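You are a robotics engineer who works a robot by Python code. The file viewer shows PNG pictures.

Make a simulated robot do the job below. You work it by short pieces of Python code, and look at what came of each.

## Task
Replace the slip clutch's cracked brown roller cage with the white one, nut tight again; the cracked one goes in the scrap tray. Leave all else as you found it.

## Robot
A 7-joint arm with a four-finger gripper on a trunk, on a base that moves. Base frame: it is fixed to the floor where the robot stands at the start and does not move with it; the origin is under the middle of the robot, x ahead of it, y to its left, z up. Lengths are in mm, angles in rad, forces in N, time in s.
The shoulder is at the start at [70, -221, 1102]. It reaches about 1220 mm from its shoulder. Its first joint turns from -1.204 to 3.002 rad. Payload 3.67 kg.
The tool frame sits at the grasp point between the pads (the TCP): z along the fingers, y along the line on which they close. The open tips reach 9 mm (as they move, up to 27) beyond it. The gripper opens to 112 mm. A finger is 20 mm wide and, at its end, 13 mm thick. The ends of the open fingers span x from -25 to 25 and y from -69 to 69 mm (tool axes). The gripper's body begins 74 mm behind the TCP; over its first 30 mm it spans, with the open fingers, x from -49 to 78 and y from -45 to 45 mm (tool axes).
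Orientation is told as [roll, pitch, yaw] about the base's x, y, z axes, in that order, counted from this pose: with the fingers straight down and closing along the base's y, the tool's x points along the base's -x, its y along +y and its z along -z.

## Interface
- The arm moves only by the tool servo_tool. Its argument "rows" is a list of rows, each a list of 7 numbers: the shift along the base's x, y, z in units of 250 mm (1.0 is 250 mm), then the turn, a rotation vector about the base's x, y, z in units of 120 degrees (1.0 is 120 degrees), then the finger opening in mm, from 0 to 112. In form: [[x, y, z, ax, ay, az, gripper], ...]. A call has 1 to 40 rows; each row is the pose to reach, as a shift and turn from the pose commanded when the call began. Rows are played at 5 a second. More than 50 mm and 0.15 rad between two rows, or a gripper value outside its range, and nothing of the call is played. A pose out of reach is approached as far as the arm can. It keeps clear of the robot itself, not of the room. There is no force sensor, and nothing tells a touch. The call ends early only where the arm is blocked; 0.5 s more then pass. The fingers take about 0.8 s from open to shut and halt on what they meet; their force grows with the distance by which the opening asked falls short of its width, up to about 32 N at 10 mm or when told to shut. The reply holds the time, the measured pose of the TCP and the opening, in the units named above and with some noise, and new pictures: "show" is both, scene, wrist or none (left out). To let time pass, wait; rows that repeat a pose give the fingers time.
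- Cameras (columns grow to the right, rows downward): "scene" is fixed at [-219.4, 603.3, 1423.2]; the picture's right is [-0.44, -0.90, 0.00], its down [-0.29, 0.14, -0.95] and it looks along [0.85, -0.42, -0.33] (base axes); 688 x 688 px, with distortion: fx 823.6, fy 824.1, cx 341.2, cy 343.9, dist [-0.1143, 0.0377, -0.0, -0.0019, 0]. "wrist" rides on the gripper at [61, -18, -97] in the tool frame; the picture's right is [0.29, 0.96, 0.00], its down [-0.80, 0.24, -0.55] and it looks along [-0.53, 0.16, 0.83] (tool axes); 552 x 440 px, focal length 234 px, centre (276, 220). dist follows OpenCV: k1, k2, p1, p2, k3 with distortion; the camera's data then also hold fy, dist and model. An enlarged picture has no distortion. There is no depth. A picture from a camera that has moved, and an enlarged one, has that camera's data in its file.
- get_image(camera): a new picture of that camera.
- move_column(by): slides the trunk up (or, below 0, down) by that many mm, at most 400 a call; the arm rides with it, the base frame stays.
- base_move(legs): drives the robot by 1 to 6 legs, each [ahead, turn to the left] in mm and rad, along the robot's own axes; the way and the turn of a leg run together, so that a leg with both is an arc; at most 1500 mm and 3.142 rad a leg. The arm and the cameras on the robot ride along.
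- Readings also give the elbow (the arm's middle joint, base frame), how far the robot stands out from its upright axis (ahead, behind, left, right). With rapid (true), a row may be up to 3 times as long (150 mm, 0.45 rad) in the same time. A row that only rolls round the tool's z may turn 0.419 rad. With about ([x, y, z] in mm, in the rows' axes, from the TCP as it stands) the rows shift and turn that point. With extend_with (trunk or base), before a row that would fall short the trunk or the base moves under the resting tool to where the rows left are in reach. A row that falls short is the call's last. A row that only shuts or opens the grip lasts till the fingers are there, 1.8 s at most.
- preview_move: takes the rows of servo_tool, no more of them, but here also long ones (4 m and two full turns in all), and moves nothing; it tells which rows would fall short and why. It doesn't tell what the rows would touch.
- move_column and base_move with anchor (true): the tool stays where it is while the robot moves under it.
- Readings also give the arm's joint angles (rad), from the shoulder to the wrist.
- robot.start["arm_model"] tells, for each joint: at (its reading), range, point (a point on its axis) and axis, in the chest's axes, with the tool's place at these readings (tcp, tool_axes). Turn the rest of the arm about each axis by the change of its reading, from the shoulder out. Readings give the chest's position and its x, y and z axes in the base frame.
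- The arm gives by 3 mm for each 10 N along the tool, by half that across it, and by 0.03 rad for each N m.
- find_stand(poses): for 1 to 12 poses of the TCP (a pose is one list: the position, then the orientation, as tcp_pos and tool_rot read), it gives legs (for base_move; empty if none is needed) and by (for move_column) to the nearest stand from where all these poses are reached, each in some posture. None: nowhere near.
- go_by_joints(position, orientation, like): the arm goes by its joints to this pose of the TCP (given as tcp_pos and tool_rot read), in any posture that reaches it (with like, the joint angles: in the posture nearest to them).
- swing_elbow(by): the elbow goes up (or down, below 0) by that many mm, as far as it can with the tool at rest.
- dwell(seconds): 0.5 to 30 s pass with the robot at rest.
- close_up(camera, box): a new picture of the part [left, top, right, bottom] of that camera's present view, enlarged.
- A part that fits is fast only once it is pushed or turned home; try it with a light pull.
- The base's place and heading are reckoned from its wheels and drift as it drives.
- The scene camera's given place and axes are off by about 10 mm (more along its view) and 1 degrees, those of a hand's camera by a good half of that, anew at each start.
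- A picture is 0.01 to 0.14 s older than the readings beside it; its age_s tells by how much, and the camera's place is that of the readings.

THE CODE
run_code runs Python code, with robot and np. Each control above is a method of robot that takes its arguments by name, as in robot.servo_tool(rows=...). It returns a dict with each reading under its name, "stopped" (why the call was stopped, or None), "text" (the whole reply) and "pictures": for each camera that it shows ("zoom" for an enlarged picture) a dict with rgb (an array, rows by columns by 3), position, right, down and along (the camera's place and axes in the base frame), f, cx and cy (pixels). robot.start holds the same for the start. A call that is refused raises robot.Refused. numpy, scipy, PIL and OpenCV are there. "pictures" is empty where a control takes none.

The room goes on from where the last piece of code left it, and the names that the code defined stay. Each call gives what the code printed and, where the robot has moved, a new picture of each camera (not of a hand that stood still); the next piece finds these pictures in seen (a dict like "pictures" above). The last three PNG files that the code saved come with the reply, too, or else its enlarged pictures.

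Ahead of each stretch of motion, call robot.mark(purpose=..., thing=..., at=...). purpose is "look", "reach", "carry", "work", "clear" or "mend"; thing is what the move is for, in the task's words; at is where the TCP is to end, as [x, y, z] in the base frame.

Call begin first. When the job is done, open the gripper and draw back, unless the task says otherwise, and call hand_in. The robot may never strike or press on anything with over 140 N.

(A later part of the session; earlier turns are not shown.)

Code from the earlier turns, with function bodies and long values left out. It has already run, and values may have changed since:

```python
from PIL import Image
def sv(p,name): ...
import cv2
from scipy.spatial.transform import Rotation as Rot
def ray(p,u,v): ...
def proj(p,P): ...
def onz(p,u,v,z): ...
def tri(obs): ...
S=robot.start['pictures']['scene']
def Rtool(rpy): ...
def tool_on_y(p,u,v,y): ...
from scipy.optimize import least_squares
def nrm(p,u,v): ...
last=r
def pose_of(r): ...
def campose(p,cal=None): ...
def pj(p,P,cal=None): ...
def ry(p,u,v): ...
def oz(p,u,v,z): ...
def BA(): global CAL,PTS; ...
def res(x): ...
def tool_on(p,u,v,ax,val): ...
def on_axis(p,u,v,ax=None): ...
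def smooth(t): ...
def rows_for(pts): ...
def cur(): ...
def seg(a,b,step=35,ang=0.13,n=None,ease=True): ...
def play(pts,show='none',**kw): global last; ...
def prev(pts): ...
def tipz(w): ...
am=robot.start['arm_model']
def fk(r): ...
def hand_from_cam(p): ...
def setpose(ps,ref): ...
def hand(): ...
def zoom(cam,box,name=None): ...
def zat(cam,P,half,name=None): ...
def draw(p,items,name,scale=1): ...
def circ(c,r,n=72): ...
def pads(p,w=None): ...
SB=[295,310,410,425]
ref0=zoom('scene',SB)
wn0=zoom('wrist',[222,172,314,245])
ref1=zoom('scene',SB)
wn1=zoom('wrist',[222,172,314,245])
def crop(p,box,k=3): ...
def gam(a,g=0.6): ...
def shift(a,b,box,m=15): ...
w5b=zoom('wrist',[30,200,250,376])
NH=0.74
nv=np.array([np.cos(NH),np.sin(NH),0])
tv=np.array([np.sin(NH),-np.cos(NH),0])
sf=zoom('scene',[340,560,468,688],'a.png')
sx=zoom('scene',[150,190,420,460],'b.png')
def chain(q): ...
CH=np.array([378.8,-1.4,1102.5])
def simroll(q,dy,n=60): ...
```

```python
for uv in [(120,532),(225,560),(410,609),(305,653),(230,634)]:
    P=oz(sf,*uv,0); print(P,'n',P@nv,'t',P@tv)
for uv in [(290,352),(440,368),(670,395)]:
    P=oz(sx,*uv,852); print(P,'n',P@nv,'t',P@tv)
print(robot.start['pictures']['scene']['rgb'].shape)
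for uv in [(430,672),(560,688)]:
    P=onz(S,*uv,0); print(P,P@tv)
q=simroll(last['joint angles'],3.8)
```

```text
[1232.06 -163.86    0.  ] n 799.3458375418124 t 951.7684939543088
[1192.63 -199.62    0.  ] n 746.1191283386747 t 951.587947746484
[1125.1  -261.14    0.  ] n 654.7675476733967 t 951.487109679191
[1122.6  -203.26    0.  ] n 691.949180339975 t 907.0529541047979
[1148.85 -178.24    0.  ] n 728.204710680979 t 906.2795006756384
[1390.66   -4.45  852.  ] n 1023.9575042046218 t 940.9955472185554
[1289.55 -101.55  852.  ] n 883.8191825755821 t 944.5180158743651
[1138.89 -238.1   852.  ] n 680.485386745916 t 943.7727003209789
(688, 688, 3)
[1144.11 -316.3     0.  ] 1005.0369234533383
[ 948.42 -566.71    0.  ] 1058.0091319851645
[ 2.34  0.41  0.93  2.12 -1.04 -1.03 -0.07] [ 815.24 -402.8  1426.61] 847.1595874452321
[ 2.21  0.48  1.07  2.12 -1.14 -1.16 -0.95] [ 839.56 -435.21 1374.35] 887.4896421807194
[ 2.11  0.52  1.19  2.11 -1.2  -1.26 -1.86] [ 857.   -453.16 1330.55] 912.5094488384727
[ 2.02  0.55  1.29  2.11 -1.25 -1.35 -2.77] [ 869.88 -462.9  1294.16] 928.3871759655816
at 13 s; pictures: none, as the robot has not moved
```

```python
def simmove(q,dp,dy,n=60,ch=CH):
    q=np.array(q,float); out=[]
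    for i in range(n):
        pts,ax,R=chain(q); J=np.array([np.concatenate([np.cross(ax[k],pts[7]-pts[k])/1000,ax[k]]) for k in range(7)]).T
        q=q+np.linalg.pinv(J)@np.array([*(np.array(dp)/1000/n),0,0,dy/n]); out.append((q.copy(),chain(q)[0][3]+ch))
    return out
q0=last['joint angles']
for drop in (0,150,250,350):
    ch=CH-[0,0,drop]
    q1=simmove(q0,[0,0,drop],0)[-1][0]
    print('drop',drop,q1,chain(q1)[0][3]+ch)
    for dy in (3.0,-3.2):
        o_=simmove(q1,[0,0,0],dy,ch=ch)
        for i in (19,39,59): print('   ',round(dy*(i+1)/60,2),o_[i][0],o_[i][1],round(o_[i][1]@tv))
```

```text
drop 0 [ 2.48  0.29  0.78  2.12 -0.88 -0.88  0.76] [ 780.8  -348.43 1484.25]
    1.0 [ 2.33  0.41  0.94  2.12 -1.05 -1.04 -0.11] [ 816.78 -404.77 1423.75] 850
    2.0 [ 2.2   0.49  1.09  2.12 -1.15 -1.17 -1.04] [ 841.72 -437.29 1369.56] 890
    3.0 [ 2.09  0.53  1.21  2.11 -1.21 -1.28 -2.  ] [ 859.34 -454.75 1324.65] 915
    -1.07 [ 2.63  0.11  0.6   2.12 -0.59 -0.72  1.57] [ 730.89 -260.52 1539.27] 685
    -2.13 [ 2.74 -0.09  0.44  2.11 -0.17 -0.64  2.27] [ 681.45 -160.72 1564.89] 578
    -3.2 [ 2.82 -0.3   0.31  2.11  0.27 -0.66  2.93] [ 637.58  -60.5  1560.55] 475
drop 150 [ 2.61  0.38  0.9   2.01 -0.71 -1.15  0.65] [ 718.54 -387.91 1366.92]
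    1.0 [ 2.44  0.48  1.1   2.01 -0.87 -1.29 -0.21] [ 768.9  -434.39 1305.36] 839
    2.0 [ 2.28  0.54  1.28  2.01 -0.97 -1.42 -1.11] [ 808.   -458.14 1247.99] 883
    3.0 [ 2.14  0.56  1.44  2.01 -1.05 -1.54 -2.04] [ 838.58 -467.61 1197.13] 911
    -1.07 [ 2.79  0.21  0.67  2.01 -0.45 -1.01  1.47] [ 653.57 -306.56 1424.57] 667
    -2.13 [ 2.93 -0.02  0.47  2.01 -0.11 -0.94  2.21] [ 589.75 -195.87 1453.72] 542
    -3.2 [ 3.03 -0.27  0.28  2.    0.27 -0.97  2.91] [ 539.72  -72.1  1443.26] 417
drop 250 [ 2.68  0.4   0.96  1.89 -0.62 -1.33  0.59] [ 686.61 -395.9  1282.91]
    1.0 [ 2.5   0.49  1.18  1.89 -0.78 -1.46 -0.26] [ 744.24 -436.34 1225.15] 824
    2.0 [ 2.33  0.53  1.39  1.89 -0.88 -1.58 -1.15] [ 791.47 -454.73 1169.55] 869
    3.0 [ 2.18  0.54  1.57  1.89 -0.97 -1.7  -2.06] [ 830.41 -458.75 1117.86] 899
    -1.07 [ 2.86  0.23  0.71  1.89 -0.39 -1.21  1.42] [ 615.13 -320.64 1336.82] 652
    -2.13 [ 3.02  0.01  0.47  1.89 -0.08 -1.15  2.18] [ 546.46 -210.21 1364.48] 524
    -3.2 [ 3.11 -0.26  0.25  1.88  0.26 -1.18  2.92] [ 497.61  -80.98 1351.83] 395
drop 350 [ 2.73  0.39  1.01  1.74 -0.55 -1.51  0.54] [ 663.41 -390.09 1197.18]
    1.0 [ 2.55  0.47  1.25  1.73 -0.7  -1.62 -0.31] [ 725.53 -425.28 1145.16] 803
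    2.0 [ 2.38  0.5   1.47  1.73 -0.82 -1.74 -1.19] [ 778.83 -438.96 1093.22] 849
    3.0 [ 2.22  0.49  1.68  1.73 -0.91 -1.86 -2.08] [ 824.62 -437.71 1042.84] 879
    -1.07 [ 2.92  0.24  0.74  1.73 -0.34 -1.4   1.38] [ 589.41 -321.46 1244.74] 635
    -2.13 [ 3.07  0.02  0.47  1.73 -0.06 -1.35  2.17] [ 520.55 -216.32 1268.87] 511
    -3.2 [ 3.16 -0.24  0.22  1.73  0.24 -1.39  2.93] [ 475.79  -89.85 1255.92] 387
at 13 s; pictures: none, as the robot has not moved
```

```python
play(seg(cur(),[945.7,0.4,979.5,1.6,20],ang=0.36))
print(hand()[0],last['elbow'],np.array(last['elbow'])@tv)
ref2=zoom('scene',SB); wn2=zoom('wrist',[222,172,314,245])
Image.fromarray(gam(np.hstack([crop(ref0,(260,150,430,300),4),crop(ref2,(260,150,430,300),4)]))).save('a.png')
Image.fromarray(gam(np.hstack([wn1['rgb'],wn2['rgb']]))).save('b.png')
w6=zat('wrist',[945.7,0.6,900],110,'c.png')
```

```text
t 14.6 cmd [945.7   0.4 979.5   1.6  20. ] tcp [946.9, 0.3, 976.5] err [ 1.2 -0.1 -3. ] rot [-0.002, -0.003, 1.602] grip 33.6 j [2.313, 0.424, 0.967, 2.119, -1.065, -1.065, -0.251]
[945.01   0.04 975.22] [818.5, -412.7, 1416.7] 856.6706298553377
at 15 s; pictures: scene, wrist, a.png, b.png, c.png
```

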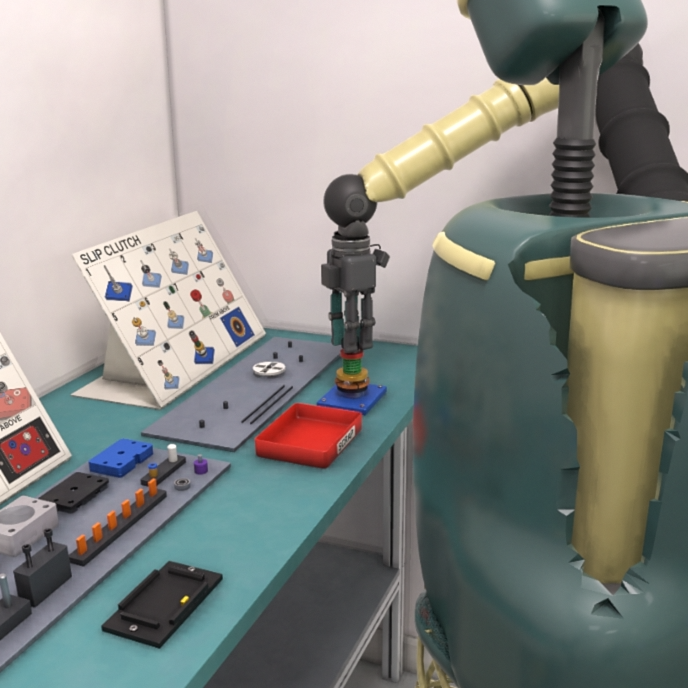

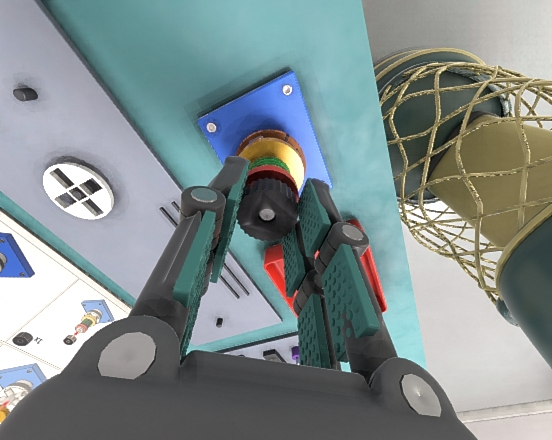

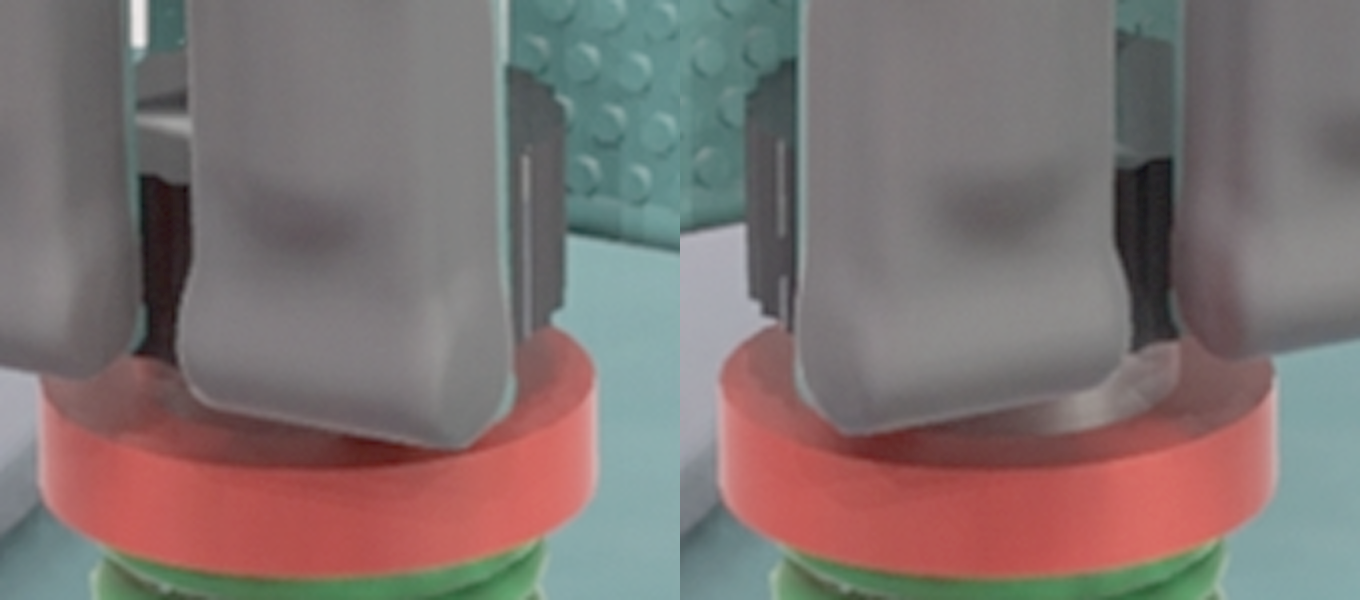

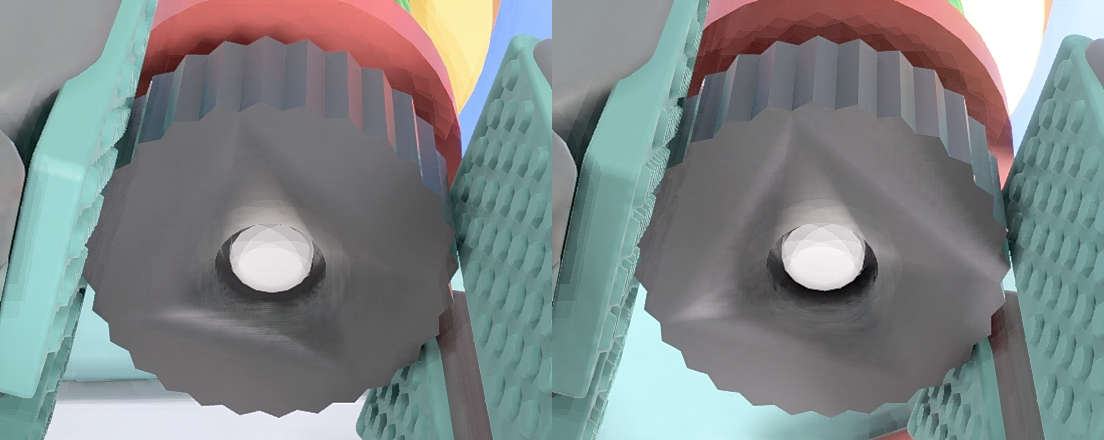

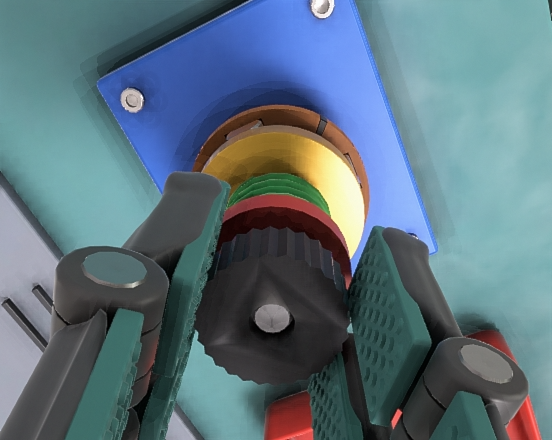

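```python
NX,NY=945.7,0.4
theta=4.15; PITCH=1.5
def zn(th): return 977+PITCH*th/(2*np.pi)
Y0,Y1=-2.6,1.6
def unscrew_stroke(pull=1.3):
    global theta
    a=cur(); z0=zn(theta)
    pts=[[NX,NY,a[2],a[3],46]]
    back=seg(pts[0],[NX,NY,z0,Y0,46],ang=0.41)
    pts+=back
    pts+=[[NX,NY,z0,Y0,20]]
    theta+=Y1-Y0
    play(pts)
    play(seg(cur(),[NX,NY,zn(theta)+pull,Y1,20],ang=0.41))
unscrew_stroke()
ref3=zoom('scene',SB); wn3=zoom('wrist',[222,172,314,245])
Image.fromarray(gam(np.hstack([crop(ref2,(260,150,430,300),4),crop(ref3,(260,150,430,300),4)]))).save('a.png')
Image.fromarray(gam(np.hstack([wn2['rgb'],wn3['rgb']]))).save('b.png')
print(np.array(last['elbow'])@tv)
```

```text
t 19.1 cmd [945.7    0.4  977.99  -2.6   20.  ] tcp [946.6, 0.1, 976.1] err [ 0.9  -0.3  -1.89] rot [0.002, -0.003, -2.597] grip 33.6 j [2.808, -0.253, 0.339, 2.115, 0.19, -0.639, 2.845]
t 22.7 cmd [945.7    0.4  980.29   1.6   20.  ] tcp [946.1, 1.7, 979.2] err [ 0.4   1.3  -1.09] rot [-0.003, -0.001, 1.602] grip 33.6 j [2.304, 0.428, 0.974, 2.119, -1.073, -1.072, -0.244]
858.4173603608608
at 23 s; pictures: scene, wrist, a.png, b.png
```

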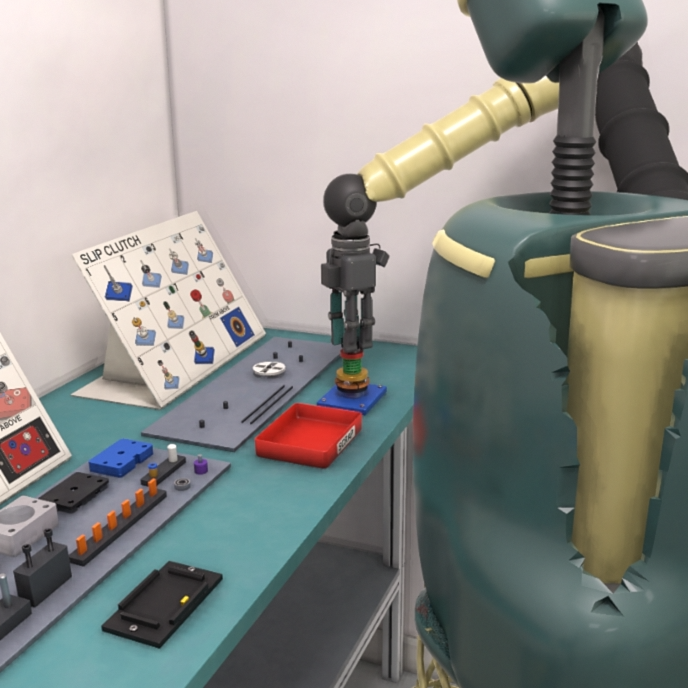

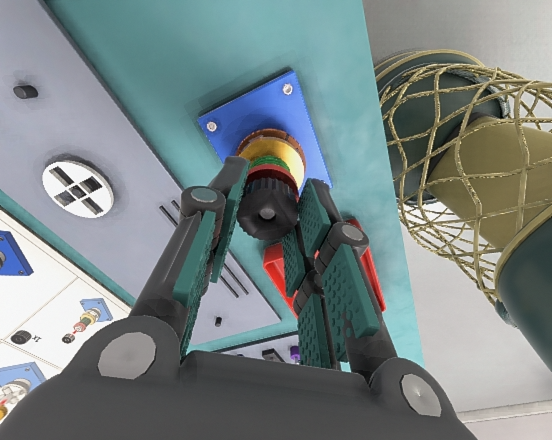

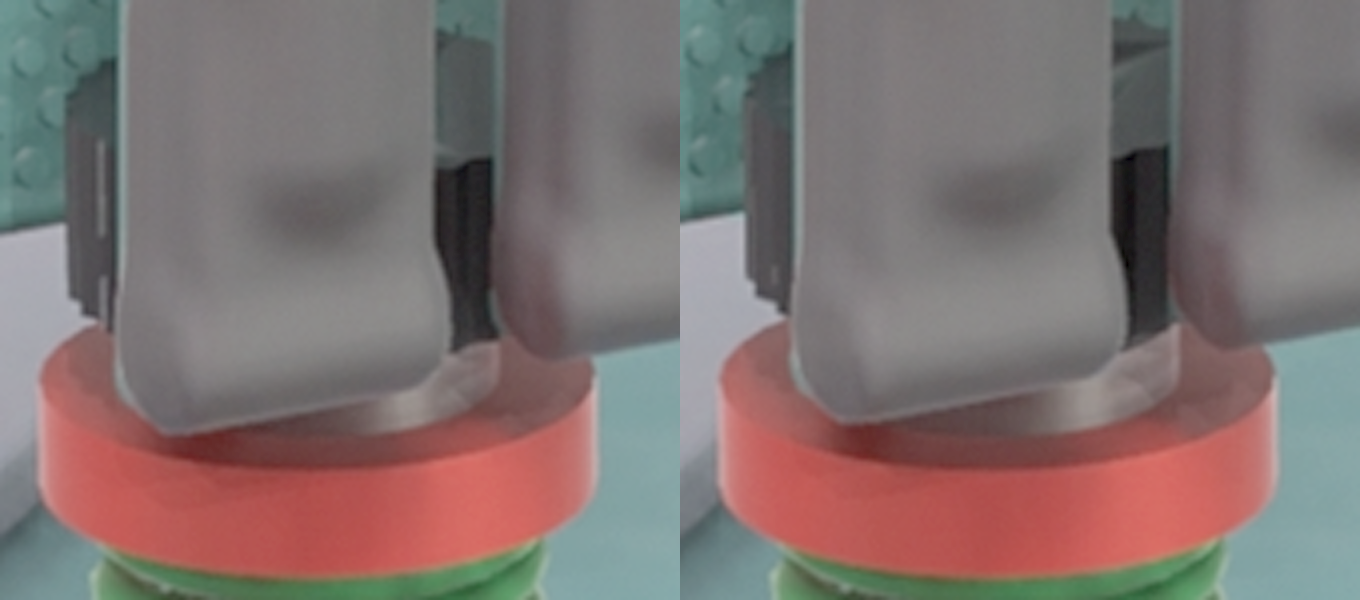

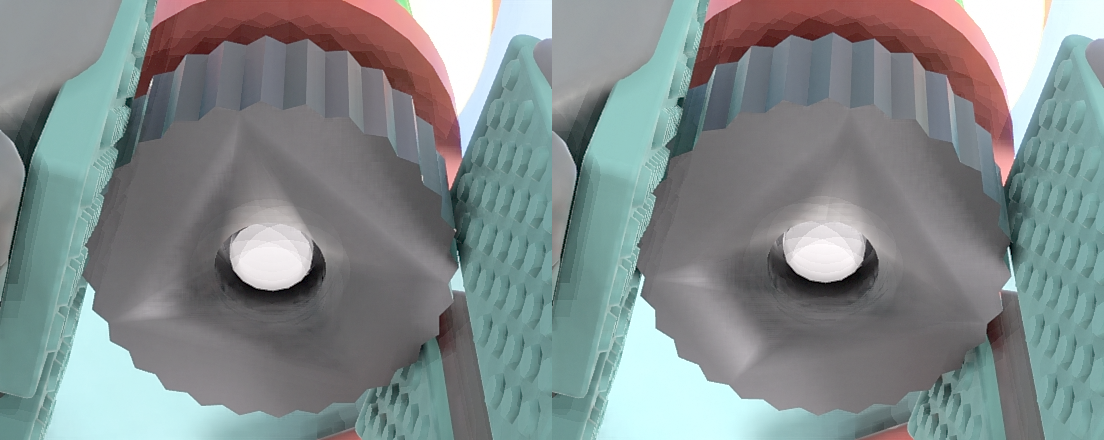

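```python
PXMM=(pj(ref2,[945.7,0.4,950])-pj(ref2,[945.7,0.4,951]))[1]
def finger_rise(p): return -shift(ref2,p,(285,190,375,262),m=60)[0][1]/PXMM
print(PXMM,finger_rise(ref3),zn(theta)-zn(4.15))
for k in range(3):
    unscrew_stroke()
    refk=zoom('scene',SB); wnk=zoom('wrist',[222,172,314,245])
    fr=finger_rise(refk); ex=zn(theta)-zn(4.15)
    print('theta',theta,'rise',fr,'expected',ex,'elbow t',np.array(last['elbow'])@tv)
    if fr-ex>0.5 or last['stopped'] or np.array(last['elbow'])@tv>872: break
Image.fromarray(gam(np.hstack([crop(ref2,(260,150,430,300),4),crop(refk,(260,150,430,300),4)]))).save('a.png')
Image.fromarray(gam(np.hstack([wn2['rgb'],wnk['rgb']]))).save('b.png')
```

```text
3.313360995114465 0.703979527178723 1.0026761414789007
t 27.1 cmd [945.7    0.4  978.99  -2.6   20.  ] tcp [945.9, 0.1, 976.9] err [ 0.2  -0.3  -2.09] rot [-0.001, -0.003, -2.6] grip 33.6 j [2.81, -0.244, 0.342, 2.117, 0.178, -0.637, 2.861]
t 30.6 cmd [945.7   0.4 981.3   1.6  20. ] tcp [946.0, 1.5, 979.8] err [ 0.3  1.1 -1.5] rot [-0.001, -0.002, 1.596] grip 33.6 j [2.295, 0.436, 0.988, 2.119, -1.079, -1.086, -0.236]
theta 12.55 rise 2.27398642119731 expected 2.005352282957915 elbow t 864.3252652775225
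t 35.1 cmd [945.7   0.4 980.   -2.6  20. ] tcp [946.2, -0.2, 979.8] err [ 0.5 -0.6 -0.2] rot [0.0, -0.002, -2.599] grip 33.6 j [2.806, -0.236, 0.347, 2.115, 0.159, -0.637, 2.876]
t 38.7 cmd [945.7   0.4 982.3   1.6  20. ] tcp [946.8, 1.8, 978.9] err [ 1.1  1.4 -3.4] rot [-0.003, -0.002, 1.605] grip 33.6 j [2.29, 0.442, 0.998, 2.119, -1.086, -1.094, -0.236]
theta 16.75 rise 2.765576982698496 expected 3.008028424436816 elbow t 863.4551090571161
t 43.1 cmd [945.7   0.4 981.   -2.6  20. ] tcp [945.6, 1.1, 980.3] err [-0.1  0.7 -0.7] rot [0.001, 0.0, -2.598] grip 33.6 j [2.808, -0.23, 0.353, 2.117, 0.145, -0.637, 2.889]
t 46.8 cmd [945.7   0.4 983.3   1.6  20. ] tcp [947.1, 0.8, 981.9] err [ 1.4  0.4 -1.4] rot [-0.001, 0.001, 1.603] grip 33.6 j [2.292, 0.442, 0.998, 2.117, -1.079, -1.098, -0.239]
theta 20.95 rise 4.447598807964066 expected 4.010704565915717 elbow t 864.6462467364425
at 47 s; pictures: scene, wrist, a.png, b.png
```

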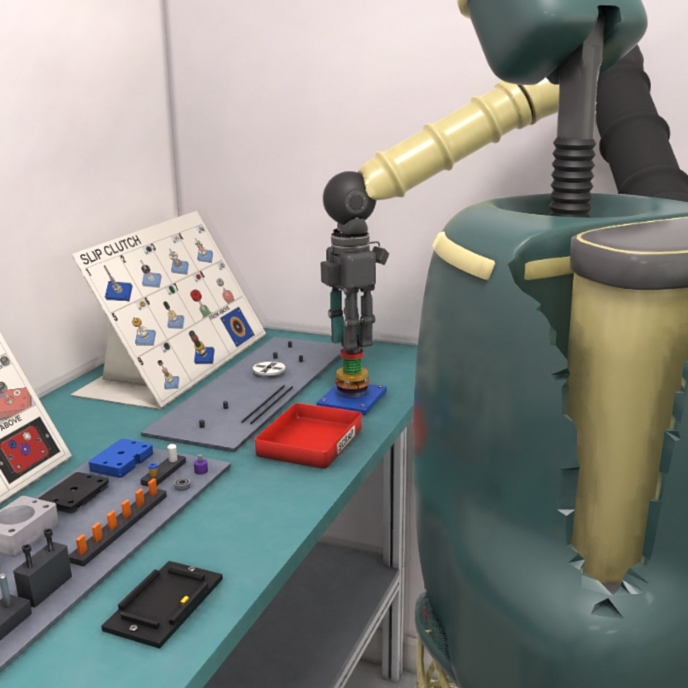

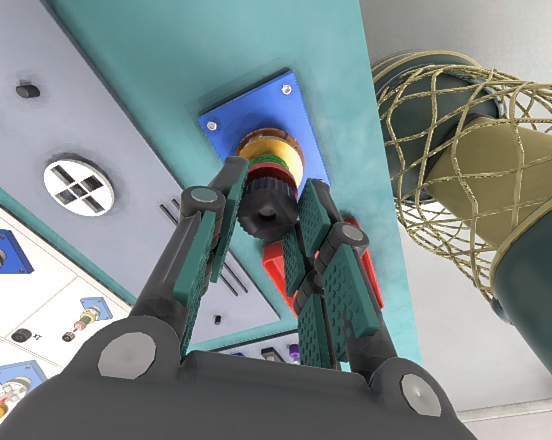

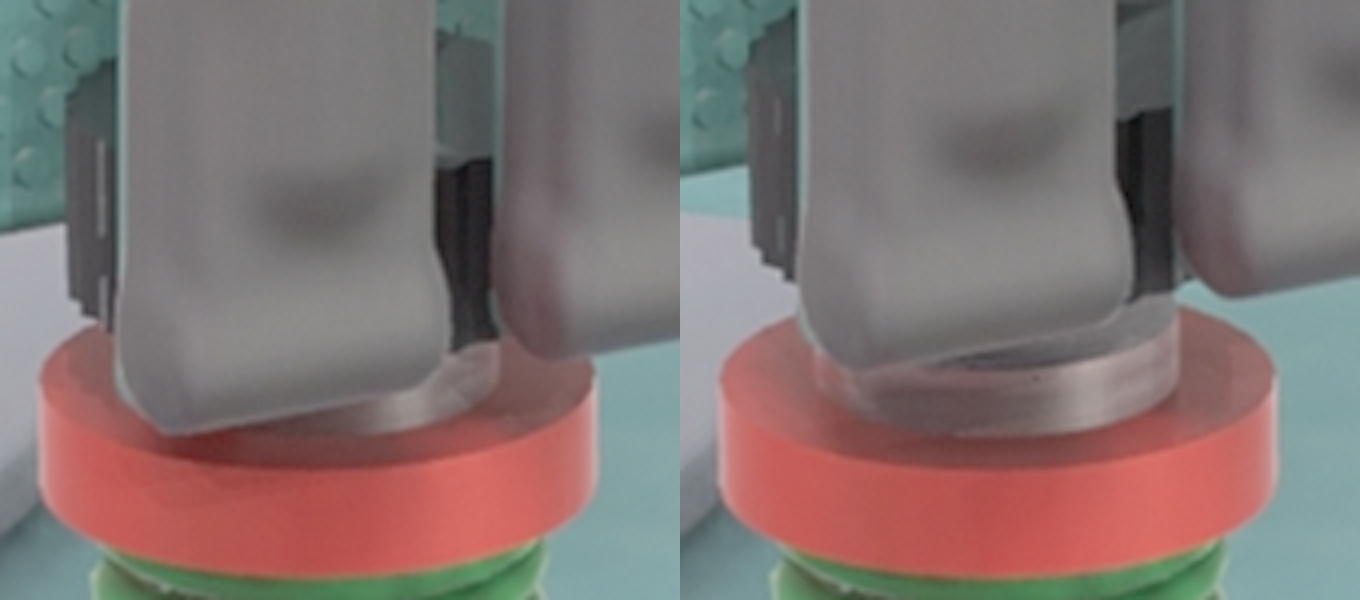

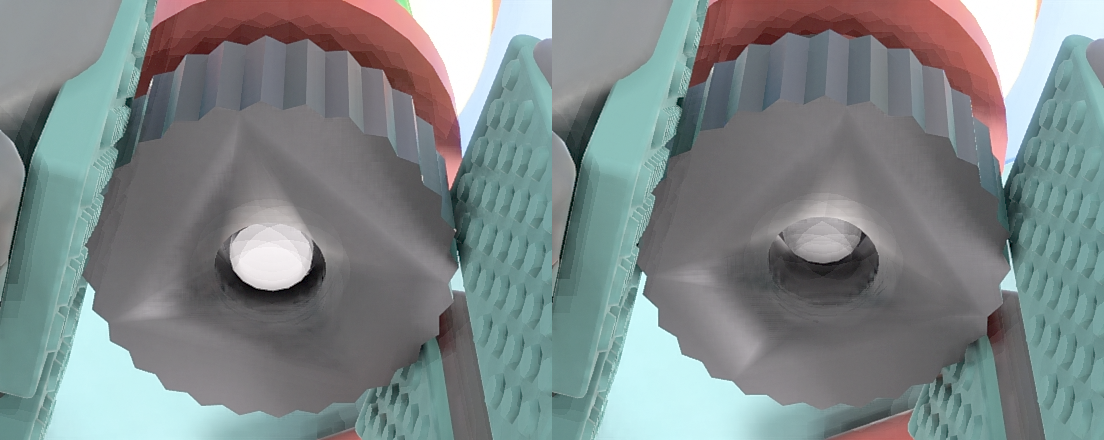

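```python
def nut_rise(p):
    g=cv2.cvtColor(p['rgb'],cv2.COLOR_RGB2GRAY).astype(float)
    out=[]
    for u in (372,375,378):
        col=g[120:250,u-1:u+2].mean(1); d=np.diff(col)
        i=np.argmin(d); out.append(120+i)
    return out
for p in (ref2,ref3,refk): print(nut_rise(p), shift(ref2,p,(272,205,288,233),m=45))
def nrise(p): 
    g=cv2.cvtColor(p['rgb'],cv2.COLOR_RGB2GRAY).astype(float)
    col=g[120:260,373:379].mean(1); dark=col<(col.min()+18)
    idx=np.where(dark)[0]; return 120+idx.min(),120+idx.max()
for p in (ref2,ref3,refk): print(nrise(p))
```

```text
[np.int64(191), np.int64(190), np.int64(189)] (array([-0.02, -0.01]), np.float32(0.99999934))
[np.int64(187), np.int64(186), np.int64(186)] (array([-0.43, -3.51]), np.float32(0.933223))
[np.int64(178), np.int64(177), np.int64(176)] (array([  0.52, -12.7 ]), np.float32(0.9366534))
(np.int64(190), np.int64(234))
(np.int64(161), np.int64(232))
(np.int64(178), np.int64(218))
at 47 s; pictures: none, as the robot has not moved
```

```python
Y0,Y1=-2.56,1.55
def nut_edge(p):
    g=cv2.cvtColor(p['rgb'],cv2.COLOR_RGB2GRAY).astype(float)
    return g
def nutrise2(p,q): 
    return -shift(p,q,(272,int(205-RIS*PXMM),288,int(233-RIS*PXMM)),m=20)[0][1]/PXMM
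RIS=12.7/PXMM; prevp=refk
for k in range(4):
    unscrew_stroke()
    refk=zoom('scene',SB); wnk=zoom('wrist',[222,172,314,245])
    d=nutrise2(prevp,refk); RIS+=d; prevp=refk
    print('theta',theta,'step',d,'total',RIS,'elbow t',np.array(last['elbow'])@tv)
    if d>1.35 or d<0.5 or last['stopped'] or np.array(last['elbow'])@tv>872: break
Image.fromarray(gam(np.hstack([crop(ref2,(260,130,430,300),4),crop(refk,(260,130,430,300),4)]))).save('a.png')
Image.fromarray(gam(np.hstack([wn2['rgb'],wnk['rgb']]))).save('b.png')
```

```text
t 51.3 cmd [945.7    0.4  982.    -2.56  20.  ] tcp [946.2, 1.8, 979.5] err [ 0.5  1.4 -2.5] rot [0.002, 0.0, -2.557] grip 33.2 j [2.798, -0.206, 0.367, 2.115, 0.098, -0.634, 2.892]
t 55.6 cmd [945.7    0.4  984.28   1.55  20.  ] tcp [945.7, 0.4, 983.7] err [ 0.    0.   -0.58] rot [-0.001, -0.006, 1.548] grip 33.2 j [2.285, 0.447, 1.009, 2.115, -1.082, -1.105, -0.183]
theta 25.06 step 2.3740540144570765 total 6.20702000238477 elbow t 864.4921349599864
at 56 s; pictures: scene, wrist, a.png, b.png
```

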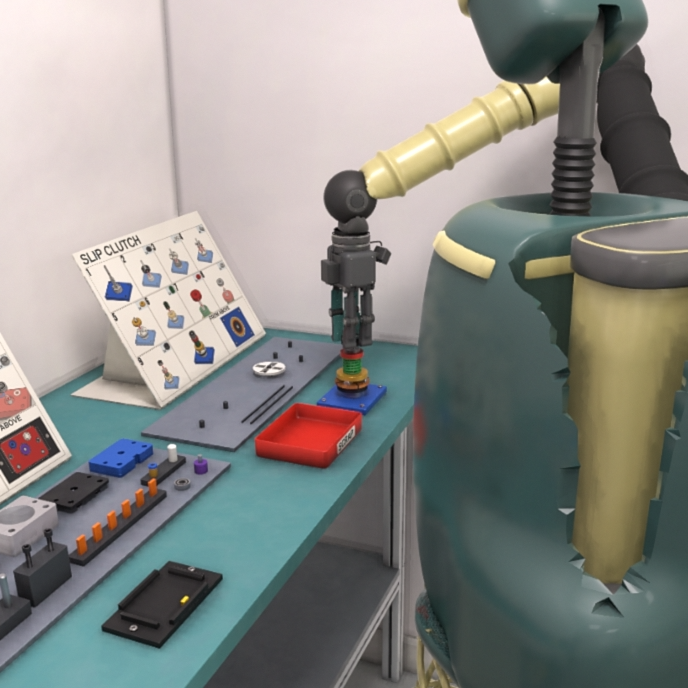

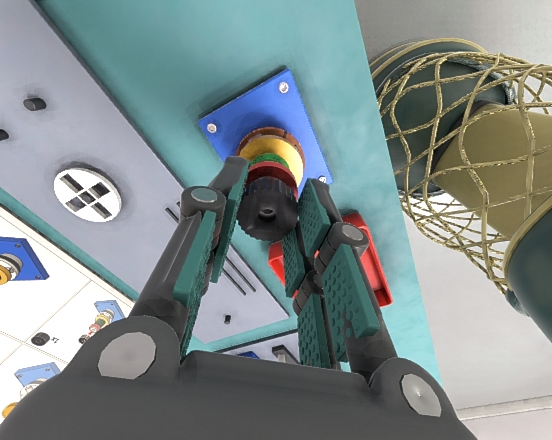

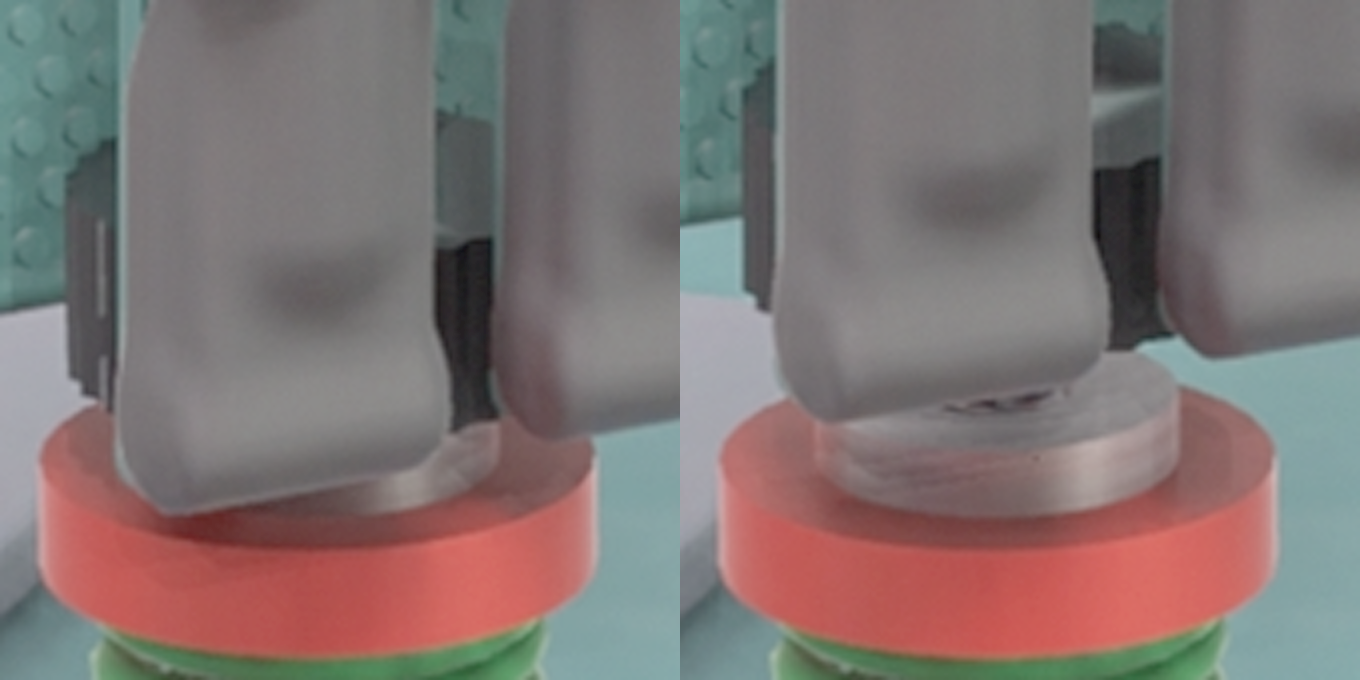

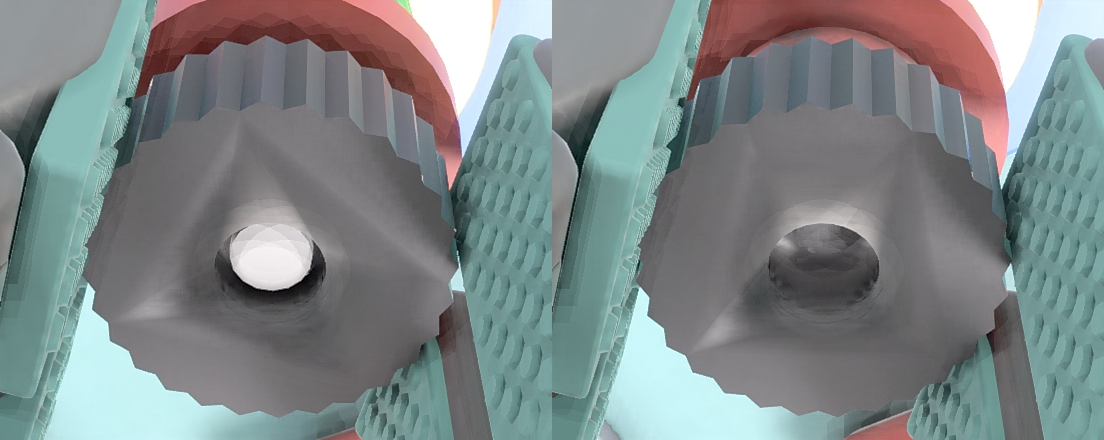

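```python
def NT(n,t): return (n*nv+t*tv)[:2]
def path(wps,step=40,ang=0.14,rad=25,slow0=1,slow1=1):
    W=[cur()]+[np.array(w,float) for w in wps]
    def dist(a,b): return np.linalg.norm(b[:3]-a[:3])
    D=[W[0]]
    for i in range(1,len(W)-1):
        a,b,c=W[i-1],W[i],W[i+1]
        f0=min(rad/max(dist(a,b),1e-6),0.45); f1=min(rad/max(dist(b,c),1e-6),0.45)
        p0=b+(a-b)*f0; p1=b+(c-b)*f1
        D+=[D[-1]+(p0-D[-1])*s for s in np.linspace(0,1,40)[1:]]
        D+=[(1-s)**2*p0+2*s*(1-s)*b+s*s*p1 for s in np.linspace(0,1,30)[1:]]
    l=D[-1]; D+=[l+(W[-1]-l)*s for s in np.linspace(0,1,40)[1:]]
    D=np.array(D); dl=np.linalg.norm(np.diff(D[:,:3],axis=0),axis=1); dy=np.abs(np.diff(D[:,3]))
    L=np.concatenate([[0],np.cumsum(dl)]); Lm=(L[1:]+L[:-1])/2
    v=np.minimum(step,np.minimum(np.sqrt(2*7/slow0*(Lm+0.5)),np.sqrt(2*6/slow1*(L[-1]-Lm+0.3))))
    c=np.concatenate([[0],np.cumsum(np.maximum(np.maximum(dl/v,dy/ang),1e-9))])
    n=int(np.ceil(c[-1]))
    return [np.array([np.interp(s,c,D[:,k]) for k in range(5)]) for s in np.linspace(0,c[-1],n+1)[1:]]
def simpath(pts):
    q=np.array(last['joint angles']); a=cur(); mx=0; j7=[]
    for b in pts:
        q,e=simmove(q,b[:3]-a[:3],b[3]-a[3],n=3)[-1]; a=b; mx=max(mx,e@tv); j7.append(q[6])
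    print('sim rows',len(pts),'max elbow t',round(mx),'q end',q,'j7',round(min(j7),2),round(max(j7),2)); return mx
YW=NH-np.pi/2
LOC={'nut':NT(905,477)}
for n in ('peg1','peg2','peg3','peg4','cpeg','raila0','railb0','mc1','nut'): print(n,PTS[n]@nv,PTS[n]@tv)
pts=path([[NX,NY,1020,1.55,20],[*LOC['nut'],960,YW,20],[*LOC['nut'],903,YW,20]],rad=18)
simpath(pts)
robot.mark(purpose='carry',thing='nut',at=[*LOC['nut'],888])
play(pts)
a1=zoom('wrist',[0,0,552,440]); b1=zat('scene',[*LOC['nut'],875],57,'a.png'); b2=zat('scene',[NX,NY,925],57,'b.png')
```

```text
peg1 879.6524055548474 436.4052724677123
peg2 881.0046824488807 516.4234059640866
peg3 908.4151564255791 764.8037950086887
peg4 853.6642441506789 765.8222765064563
cpeg 882.1705683598901 684.8813078137248
raila0 826.410178496765 471.6997151249361
railb0 810.2021322997672 471.57350208535263
mc1 794.3127991011103 388.4069002838711
nut 699.1035797266102 637.1299918419729
sim rows 24 max elbow t 866 q end [ 2.41 -0.31  0.73  1.67 -0.41 -0.77  1.88] j7 -0.2 1.88
t 60.9 cmd [989.95 257.98 903.    -0.83  20.  ] tcp [989.5, 260.0, 903.2] err [-0.45  2.02  0.2 ] rot [0.003, 0.004, -0.829] grip 33.2 j [2.382, -0.284, 0.754, 1.67, -0.471, -0.782, 1.913]
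at 61 s; pictures: scene, wrist, a.png, b.png
```

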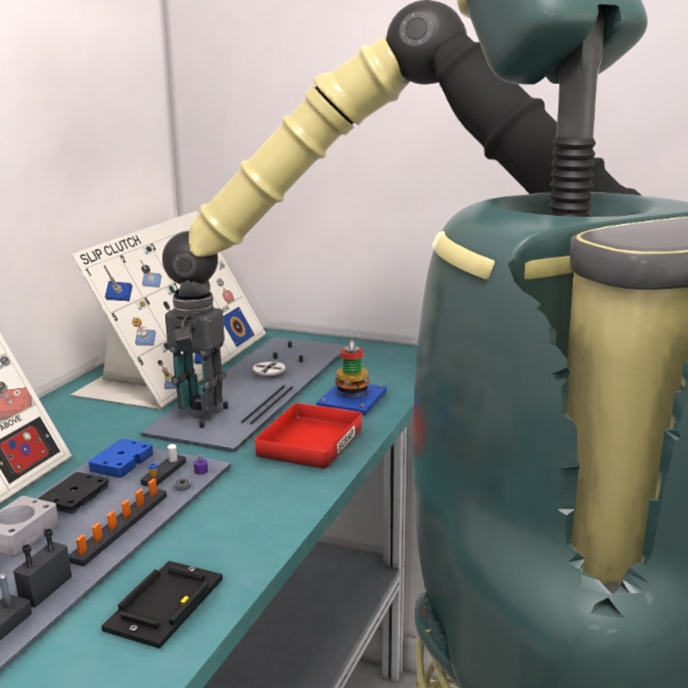

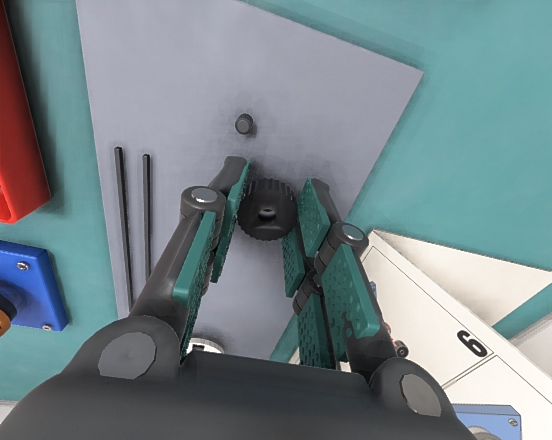

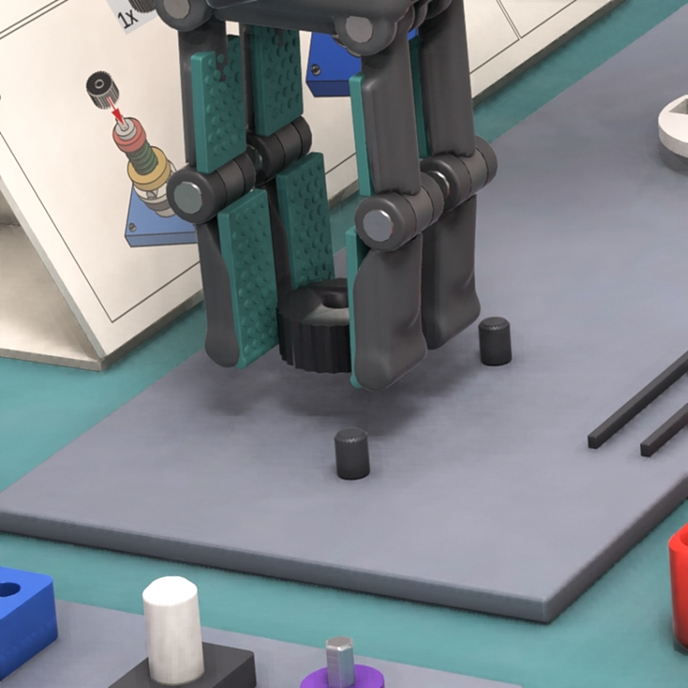

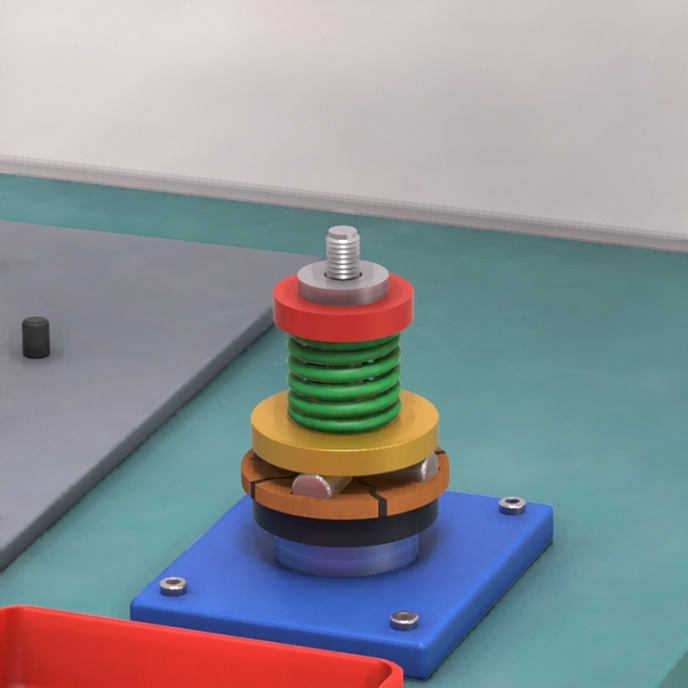

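```python
from scipy.ndimage import map_coordinates, gaussian_filter
def edge_pts(p,P,Nrm,search=5,sig=1.0):
    img=gaussian_filter(p['rgb'].astype(float),(sig,sig,0))
    uv=pj(p,P); nn=pj(p,P+Nrm*0.05)-uv
    tg=np.gradient(uv,axis=0); n2=np.stack([tg[:,1],-tg[:,0]],1); n2/=np.linalg.norm(n2,axis=1)[:,None]+1e-9
    ss=np.arange(-search,search+0.01,0.25); out=[]
    for i in range(len(uv)):
        xy=uv[i]+ss[:,None]*n2[i]-0.5
        if xy.min()<1 or xy[:,0].max()>img.shape[1]-2 or xy[:,1].max()>img.shape[0]-2: continue
        pr=np.stack([map_coordinates(img[...,k],[xy[:,1],xy[:,0]],order=1) for k in range(3)],1)
        g=np.linalg.norm(np.gradient(pr,axis=0),axis=1); j=np.argmax(g)
        if 0<j<len(ss)-1 and g[j]>0.6:
            w=np.maximum(g-0.6*g[j],0)*(np.abs(ss-ss[j])<1.6)
            out.append((i,uv[i]+(w@ss/w.sum())*n2[i],n2[i]))
    return out
def arc(p,c,r,a0,a1,n=40):
    C,_=campose(p); az=np.arctan2(C[1]-c[1],C[0]-c[0]); a=az+np.radians(np.linspace(a0,a1,n))
    N_=np.stack([np.cos(a),np.sin(a),0*a],1); return np.array(c,float)+r*N_,N_
def fitarcs(p,model,x0,search=(6,3),name=None,scale=2):
    """model(x)-> list of (centre,r,a0,a1); angles in degrees from the side facing the camera"""
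    x=np.array(x0,float)
    for s_ in search:
        E=[edge_pts(p,*arc(p,*m),search=s_) for m in model(x)]
        def f(x):
            r=[]
            for m,e in zip(model(x),E):
                uv=pj(p,arc(p,*m)[0]); r+=[(uv[i]-q)@n for i,q,n in e]
            return np.array(r)
        o=least_squares(f,x,loss='cauchy',f_scale=0.5); x=o.x
    if name: draw(p,[(arc(p,*m)[0],(255,0,255)) for m in model(x)],name,scale)
    return x,float(np.median(np.abs(o.fun)))
def sil(p,c,r,z0,z1):
    C,_=campose(p); d=np.array(c[:2])-C[:2]; L=np.linalg.norm(d); az=np.arctan2(-d[1],-d[0]); da=np.arccos(r/L)
    return [np.array([[c[0]+r*np.cos(az+s*da),c[1]+r*np.sin(az+s*da),z] for z in np.linspace(z0,z1,12)]) for s in (1,-1)]
AX=PTS['nut'][:2].copy()
lat=np.array([-0.457,-0.889])
def C3(s,z): return [*(AX+s*lat),z]
for n,r0,z0,a0,a1 in [('washer top',13,946,-85,85),('washer bot',13,941,-85,85),('cap top',20,941,-110,110),('cap bot',20,932.5,-88,88),('plate top',26.7,903,-120,120),('plate bot',26.7,895.5,-88,88),('cage top',29.7,888,-100,100),('cage bot',29.7,882,-88,88),('disc bot',26.5,874,-85,85),('hub bot',21,862,-85,85)]:
    print(n,*fitarcs(b2,lambda x:[(C3(x[0],x[1]),x[2],a0,a1)],[0.3,z0,r0],search=(4,2)))
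for uv in [(343,230),(343,275),(326,250),(360,250)]: print(on_axis(b2,*uv,ax=AX))
for n,uv in [('peg1',(352,434)),('peg1',(352,471.5)),('peg2',(495,322)),('peg2',(495,357.5))]: print(n,on_axis(b1,*uv,ax=PTS[n][:2]))
print(np.linalg.norm(on_axis(b1,335.5,455,ax=PTS['peg1'][:2])-on_axis(b1,369,455,ax=PTS['peg1'][:2])))
print(on_axis(b1,330,354,ax=LOC['nut']),on_axis(b1,331,300,ax=LOC['nut']),b1['tp'])
draw(b1,pads(b1)+[(circ([*LOC['nut'],903-30.9],17.5),(255,255,0)),(circ([*LOC['nut'],903-16.9],17.5),(255,255,0)),(circ([*PTS['peg1'][:2],857],4.4),(255,255,0))],'a.png',2)
a2=zat('wrist',PTS['peg1'],46,'b.png'); print(pj(a2,PTS['peg1']))
```

```text
washer top [  0.59 945.77  12.95] 0.0648175071872811
washer bot [  0.56 940.78  12.85] 0.07795183502397142
cap top [  0.63 940.78  19.89] 0.11197849334044988
cap bot [  0.54 932.76  19.77] 0.10626916631490965
plate top [  0.74 902.69  26.82] 0.239686760637506
plate bot [  0.67 895.12  26.7 ] 0.12097679124712055
cage top [  0.75 888.16  29.81] 0.22342167615175174
cage bot [  0.71 883.23  29.69] 0.07711881593739854
disc bot [  0.75 873.45  26.52] 0.06591872323298371
hub bot [  0.84 861.22  20.54] 0.15635156468542832
[945.57   0.28 959.05]
[945.61   0.37 945.6 ]
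[947.72   4.61 953.13]
[943.42  -3.96 953.05]
peg1 [943.83 270.75 868.59]
peg1 [944.02 271.46 857.64]
peg2 [998.72 212.39 868.47]
peg2 [998.9  212.99 857.62]
8.859926751197891
[991.13 262.4  871.78] [990.78 261.07 887.84] [987.94 259.35 902.51]
[276.03 219.92]
at 61 s; pictures: a.png, b.png
```

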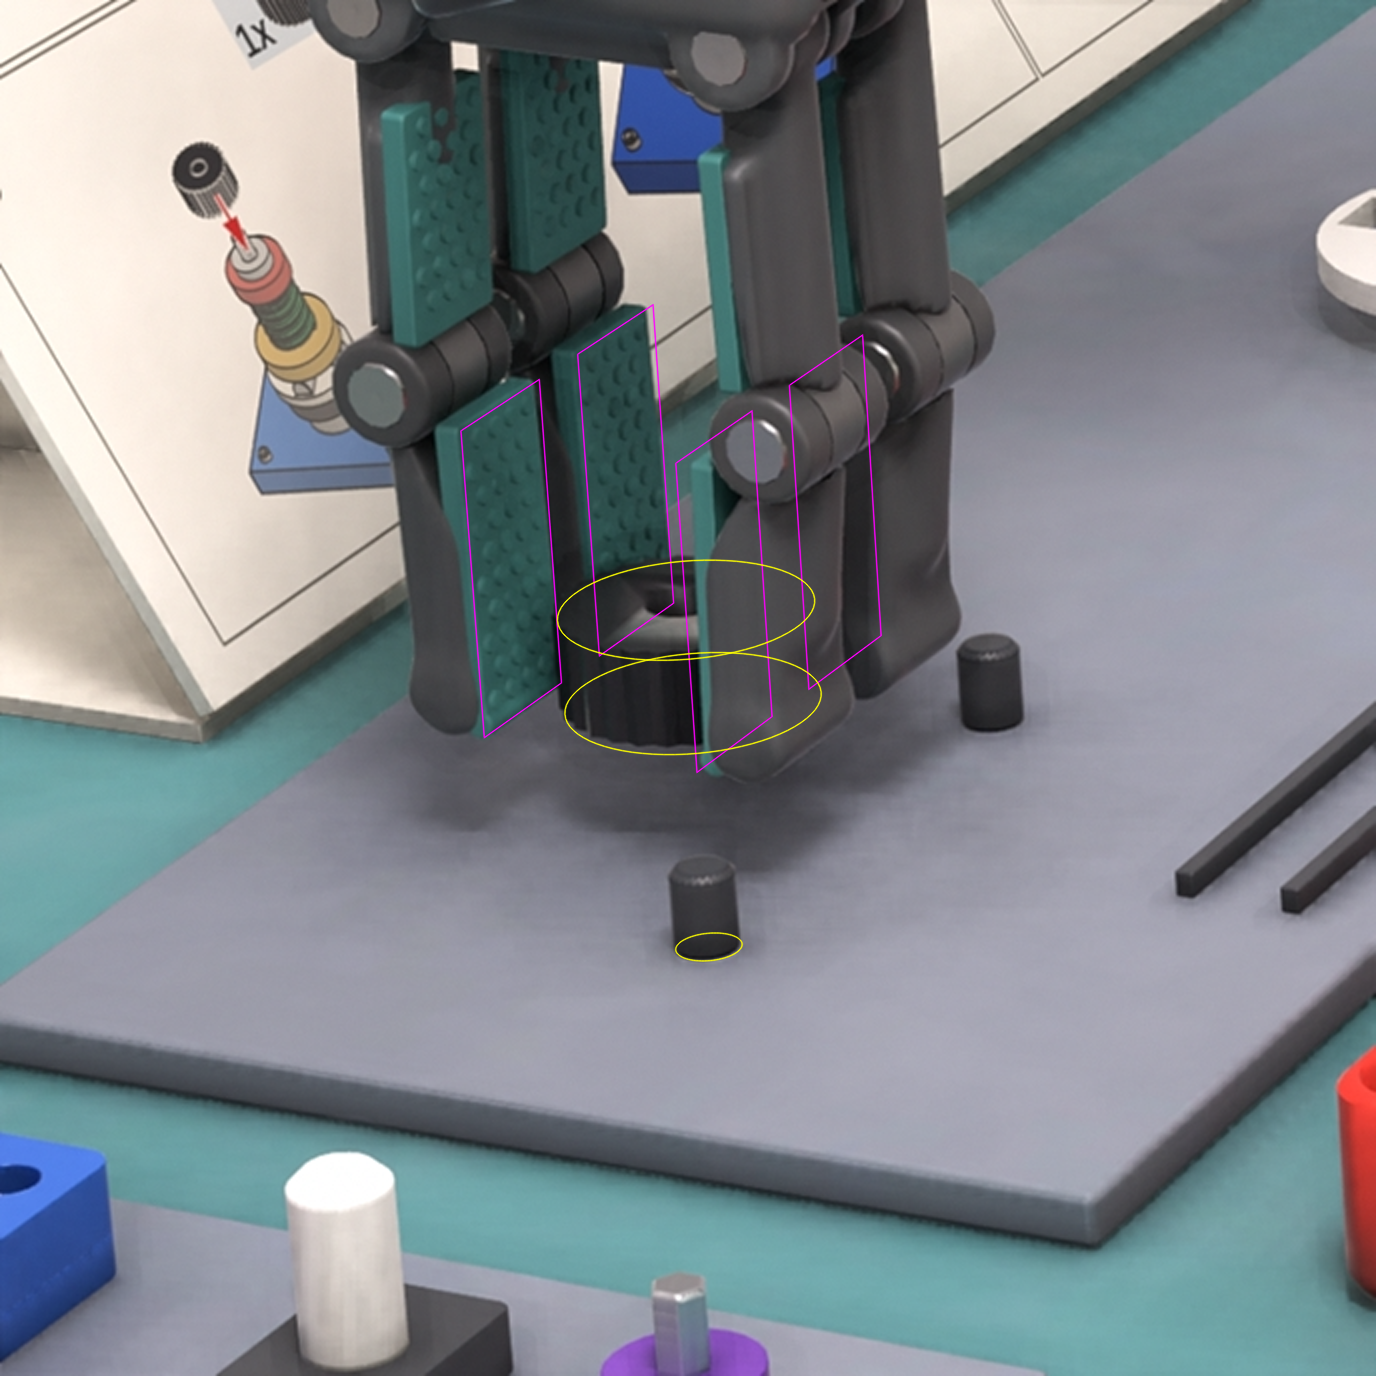

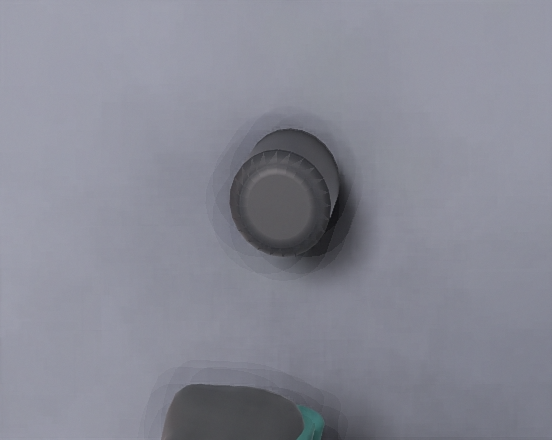

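```python
def down(z,n=None,xy=None,g=None):
    b=cur(); b[2]=z
    if xy is not None: b[:2]=xy
    if g is not None: b[4]=g
    return path([b],slow1=1.5)
def grip(g,n=1):
    b=cur(); b[4]=g; return [b]*n
PLACE={}
play(down(886.8)); PLACE['nut']=cur()
wp_nut=zoom('wrist',[222,172,314,245])
robot.mark(purpose='clear',thing='nut',at=[*LOC['nut'],920])
play(grip(46))
wp_nut2=zoom('wrist',[222,172,314,245])
robot.mark(purpose='reach',thing='washer',at=[NX,NY,970])
pts=path([[*LOC['nut'],935,YW,46],[NX,NY+8,1025,YW,40],[NX,NY,978,YW,40]],rad=30)
play(pts)
a1=zat('wrist',[NX,NY,915],110,'a.png'); b1=zat('scene',[NX,NY,935],57)
draw(b1,pads(b1),'b.png',2); b2n=zat('scene',[*LOC['nut'],875],57,'c.png')
```

```text
t 61.7 cmd [989.95 257.98 886.8   -0.83  20.  ] tcp [990.2, 258.1, 886.1] err [ 0.25  0.12 -0.7 ] rot [0.002, 0.004, -0.829] grip 33.2 j [2.339, -0.267, 0.77, 1.672, -0.548, -0.782, 1.965]
t 62.7 cmd [989.95 257.98 886.8   -0.83  46.  ] tcp [990.2, 258.1, 886.4] err [ 0.25  0.12 -0.4 ] rot [0.002, 0.004, -0.829] grip 46.2 j [2.339, -0.267, 0.77, 1.67, -0.546, -0.782, 1.965]
t 66.0 cmd [945.7    0.4  978.    -0.83  40.  ] tcp [946.8, 1.1, 976.2] err [ 1.1  0.7 -1.8] rot [0.005, 0.0, -0.829] grip 40.6 j [2.592, 0.162, 0.635, 2.119, -0.661, -0.752, 1.847]
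at 66 s; pictures: scene, wrist, a.png, b.png, c.png
```

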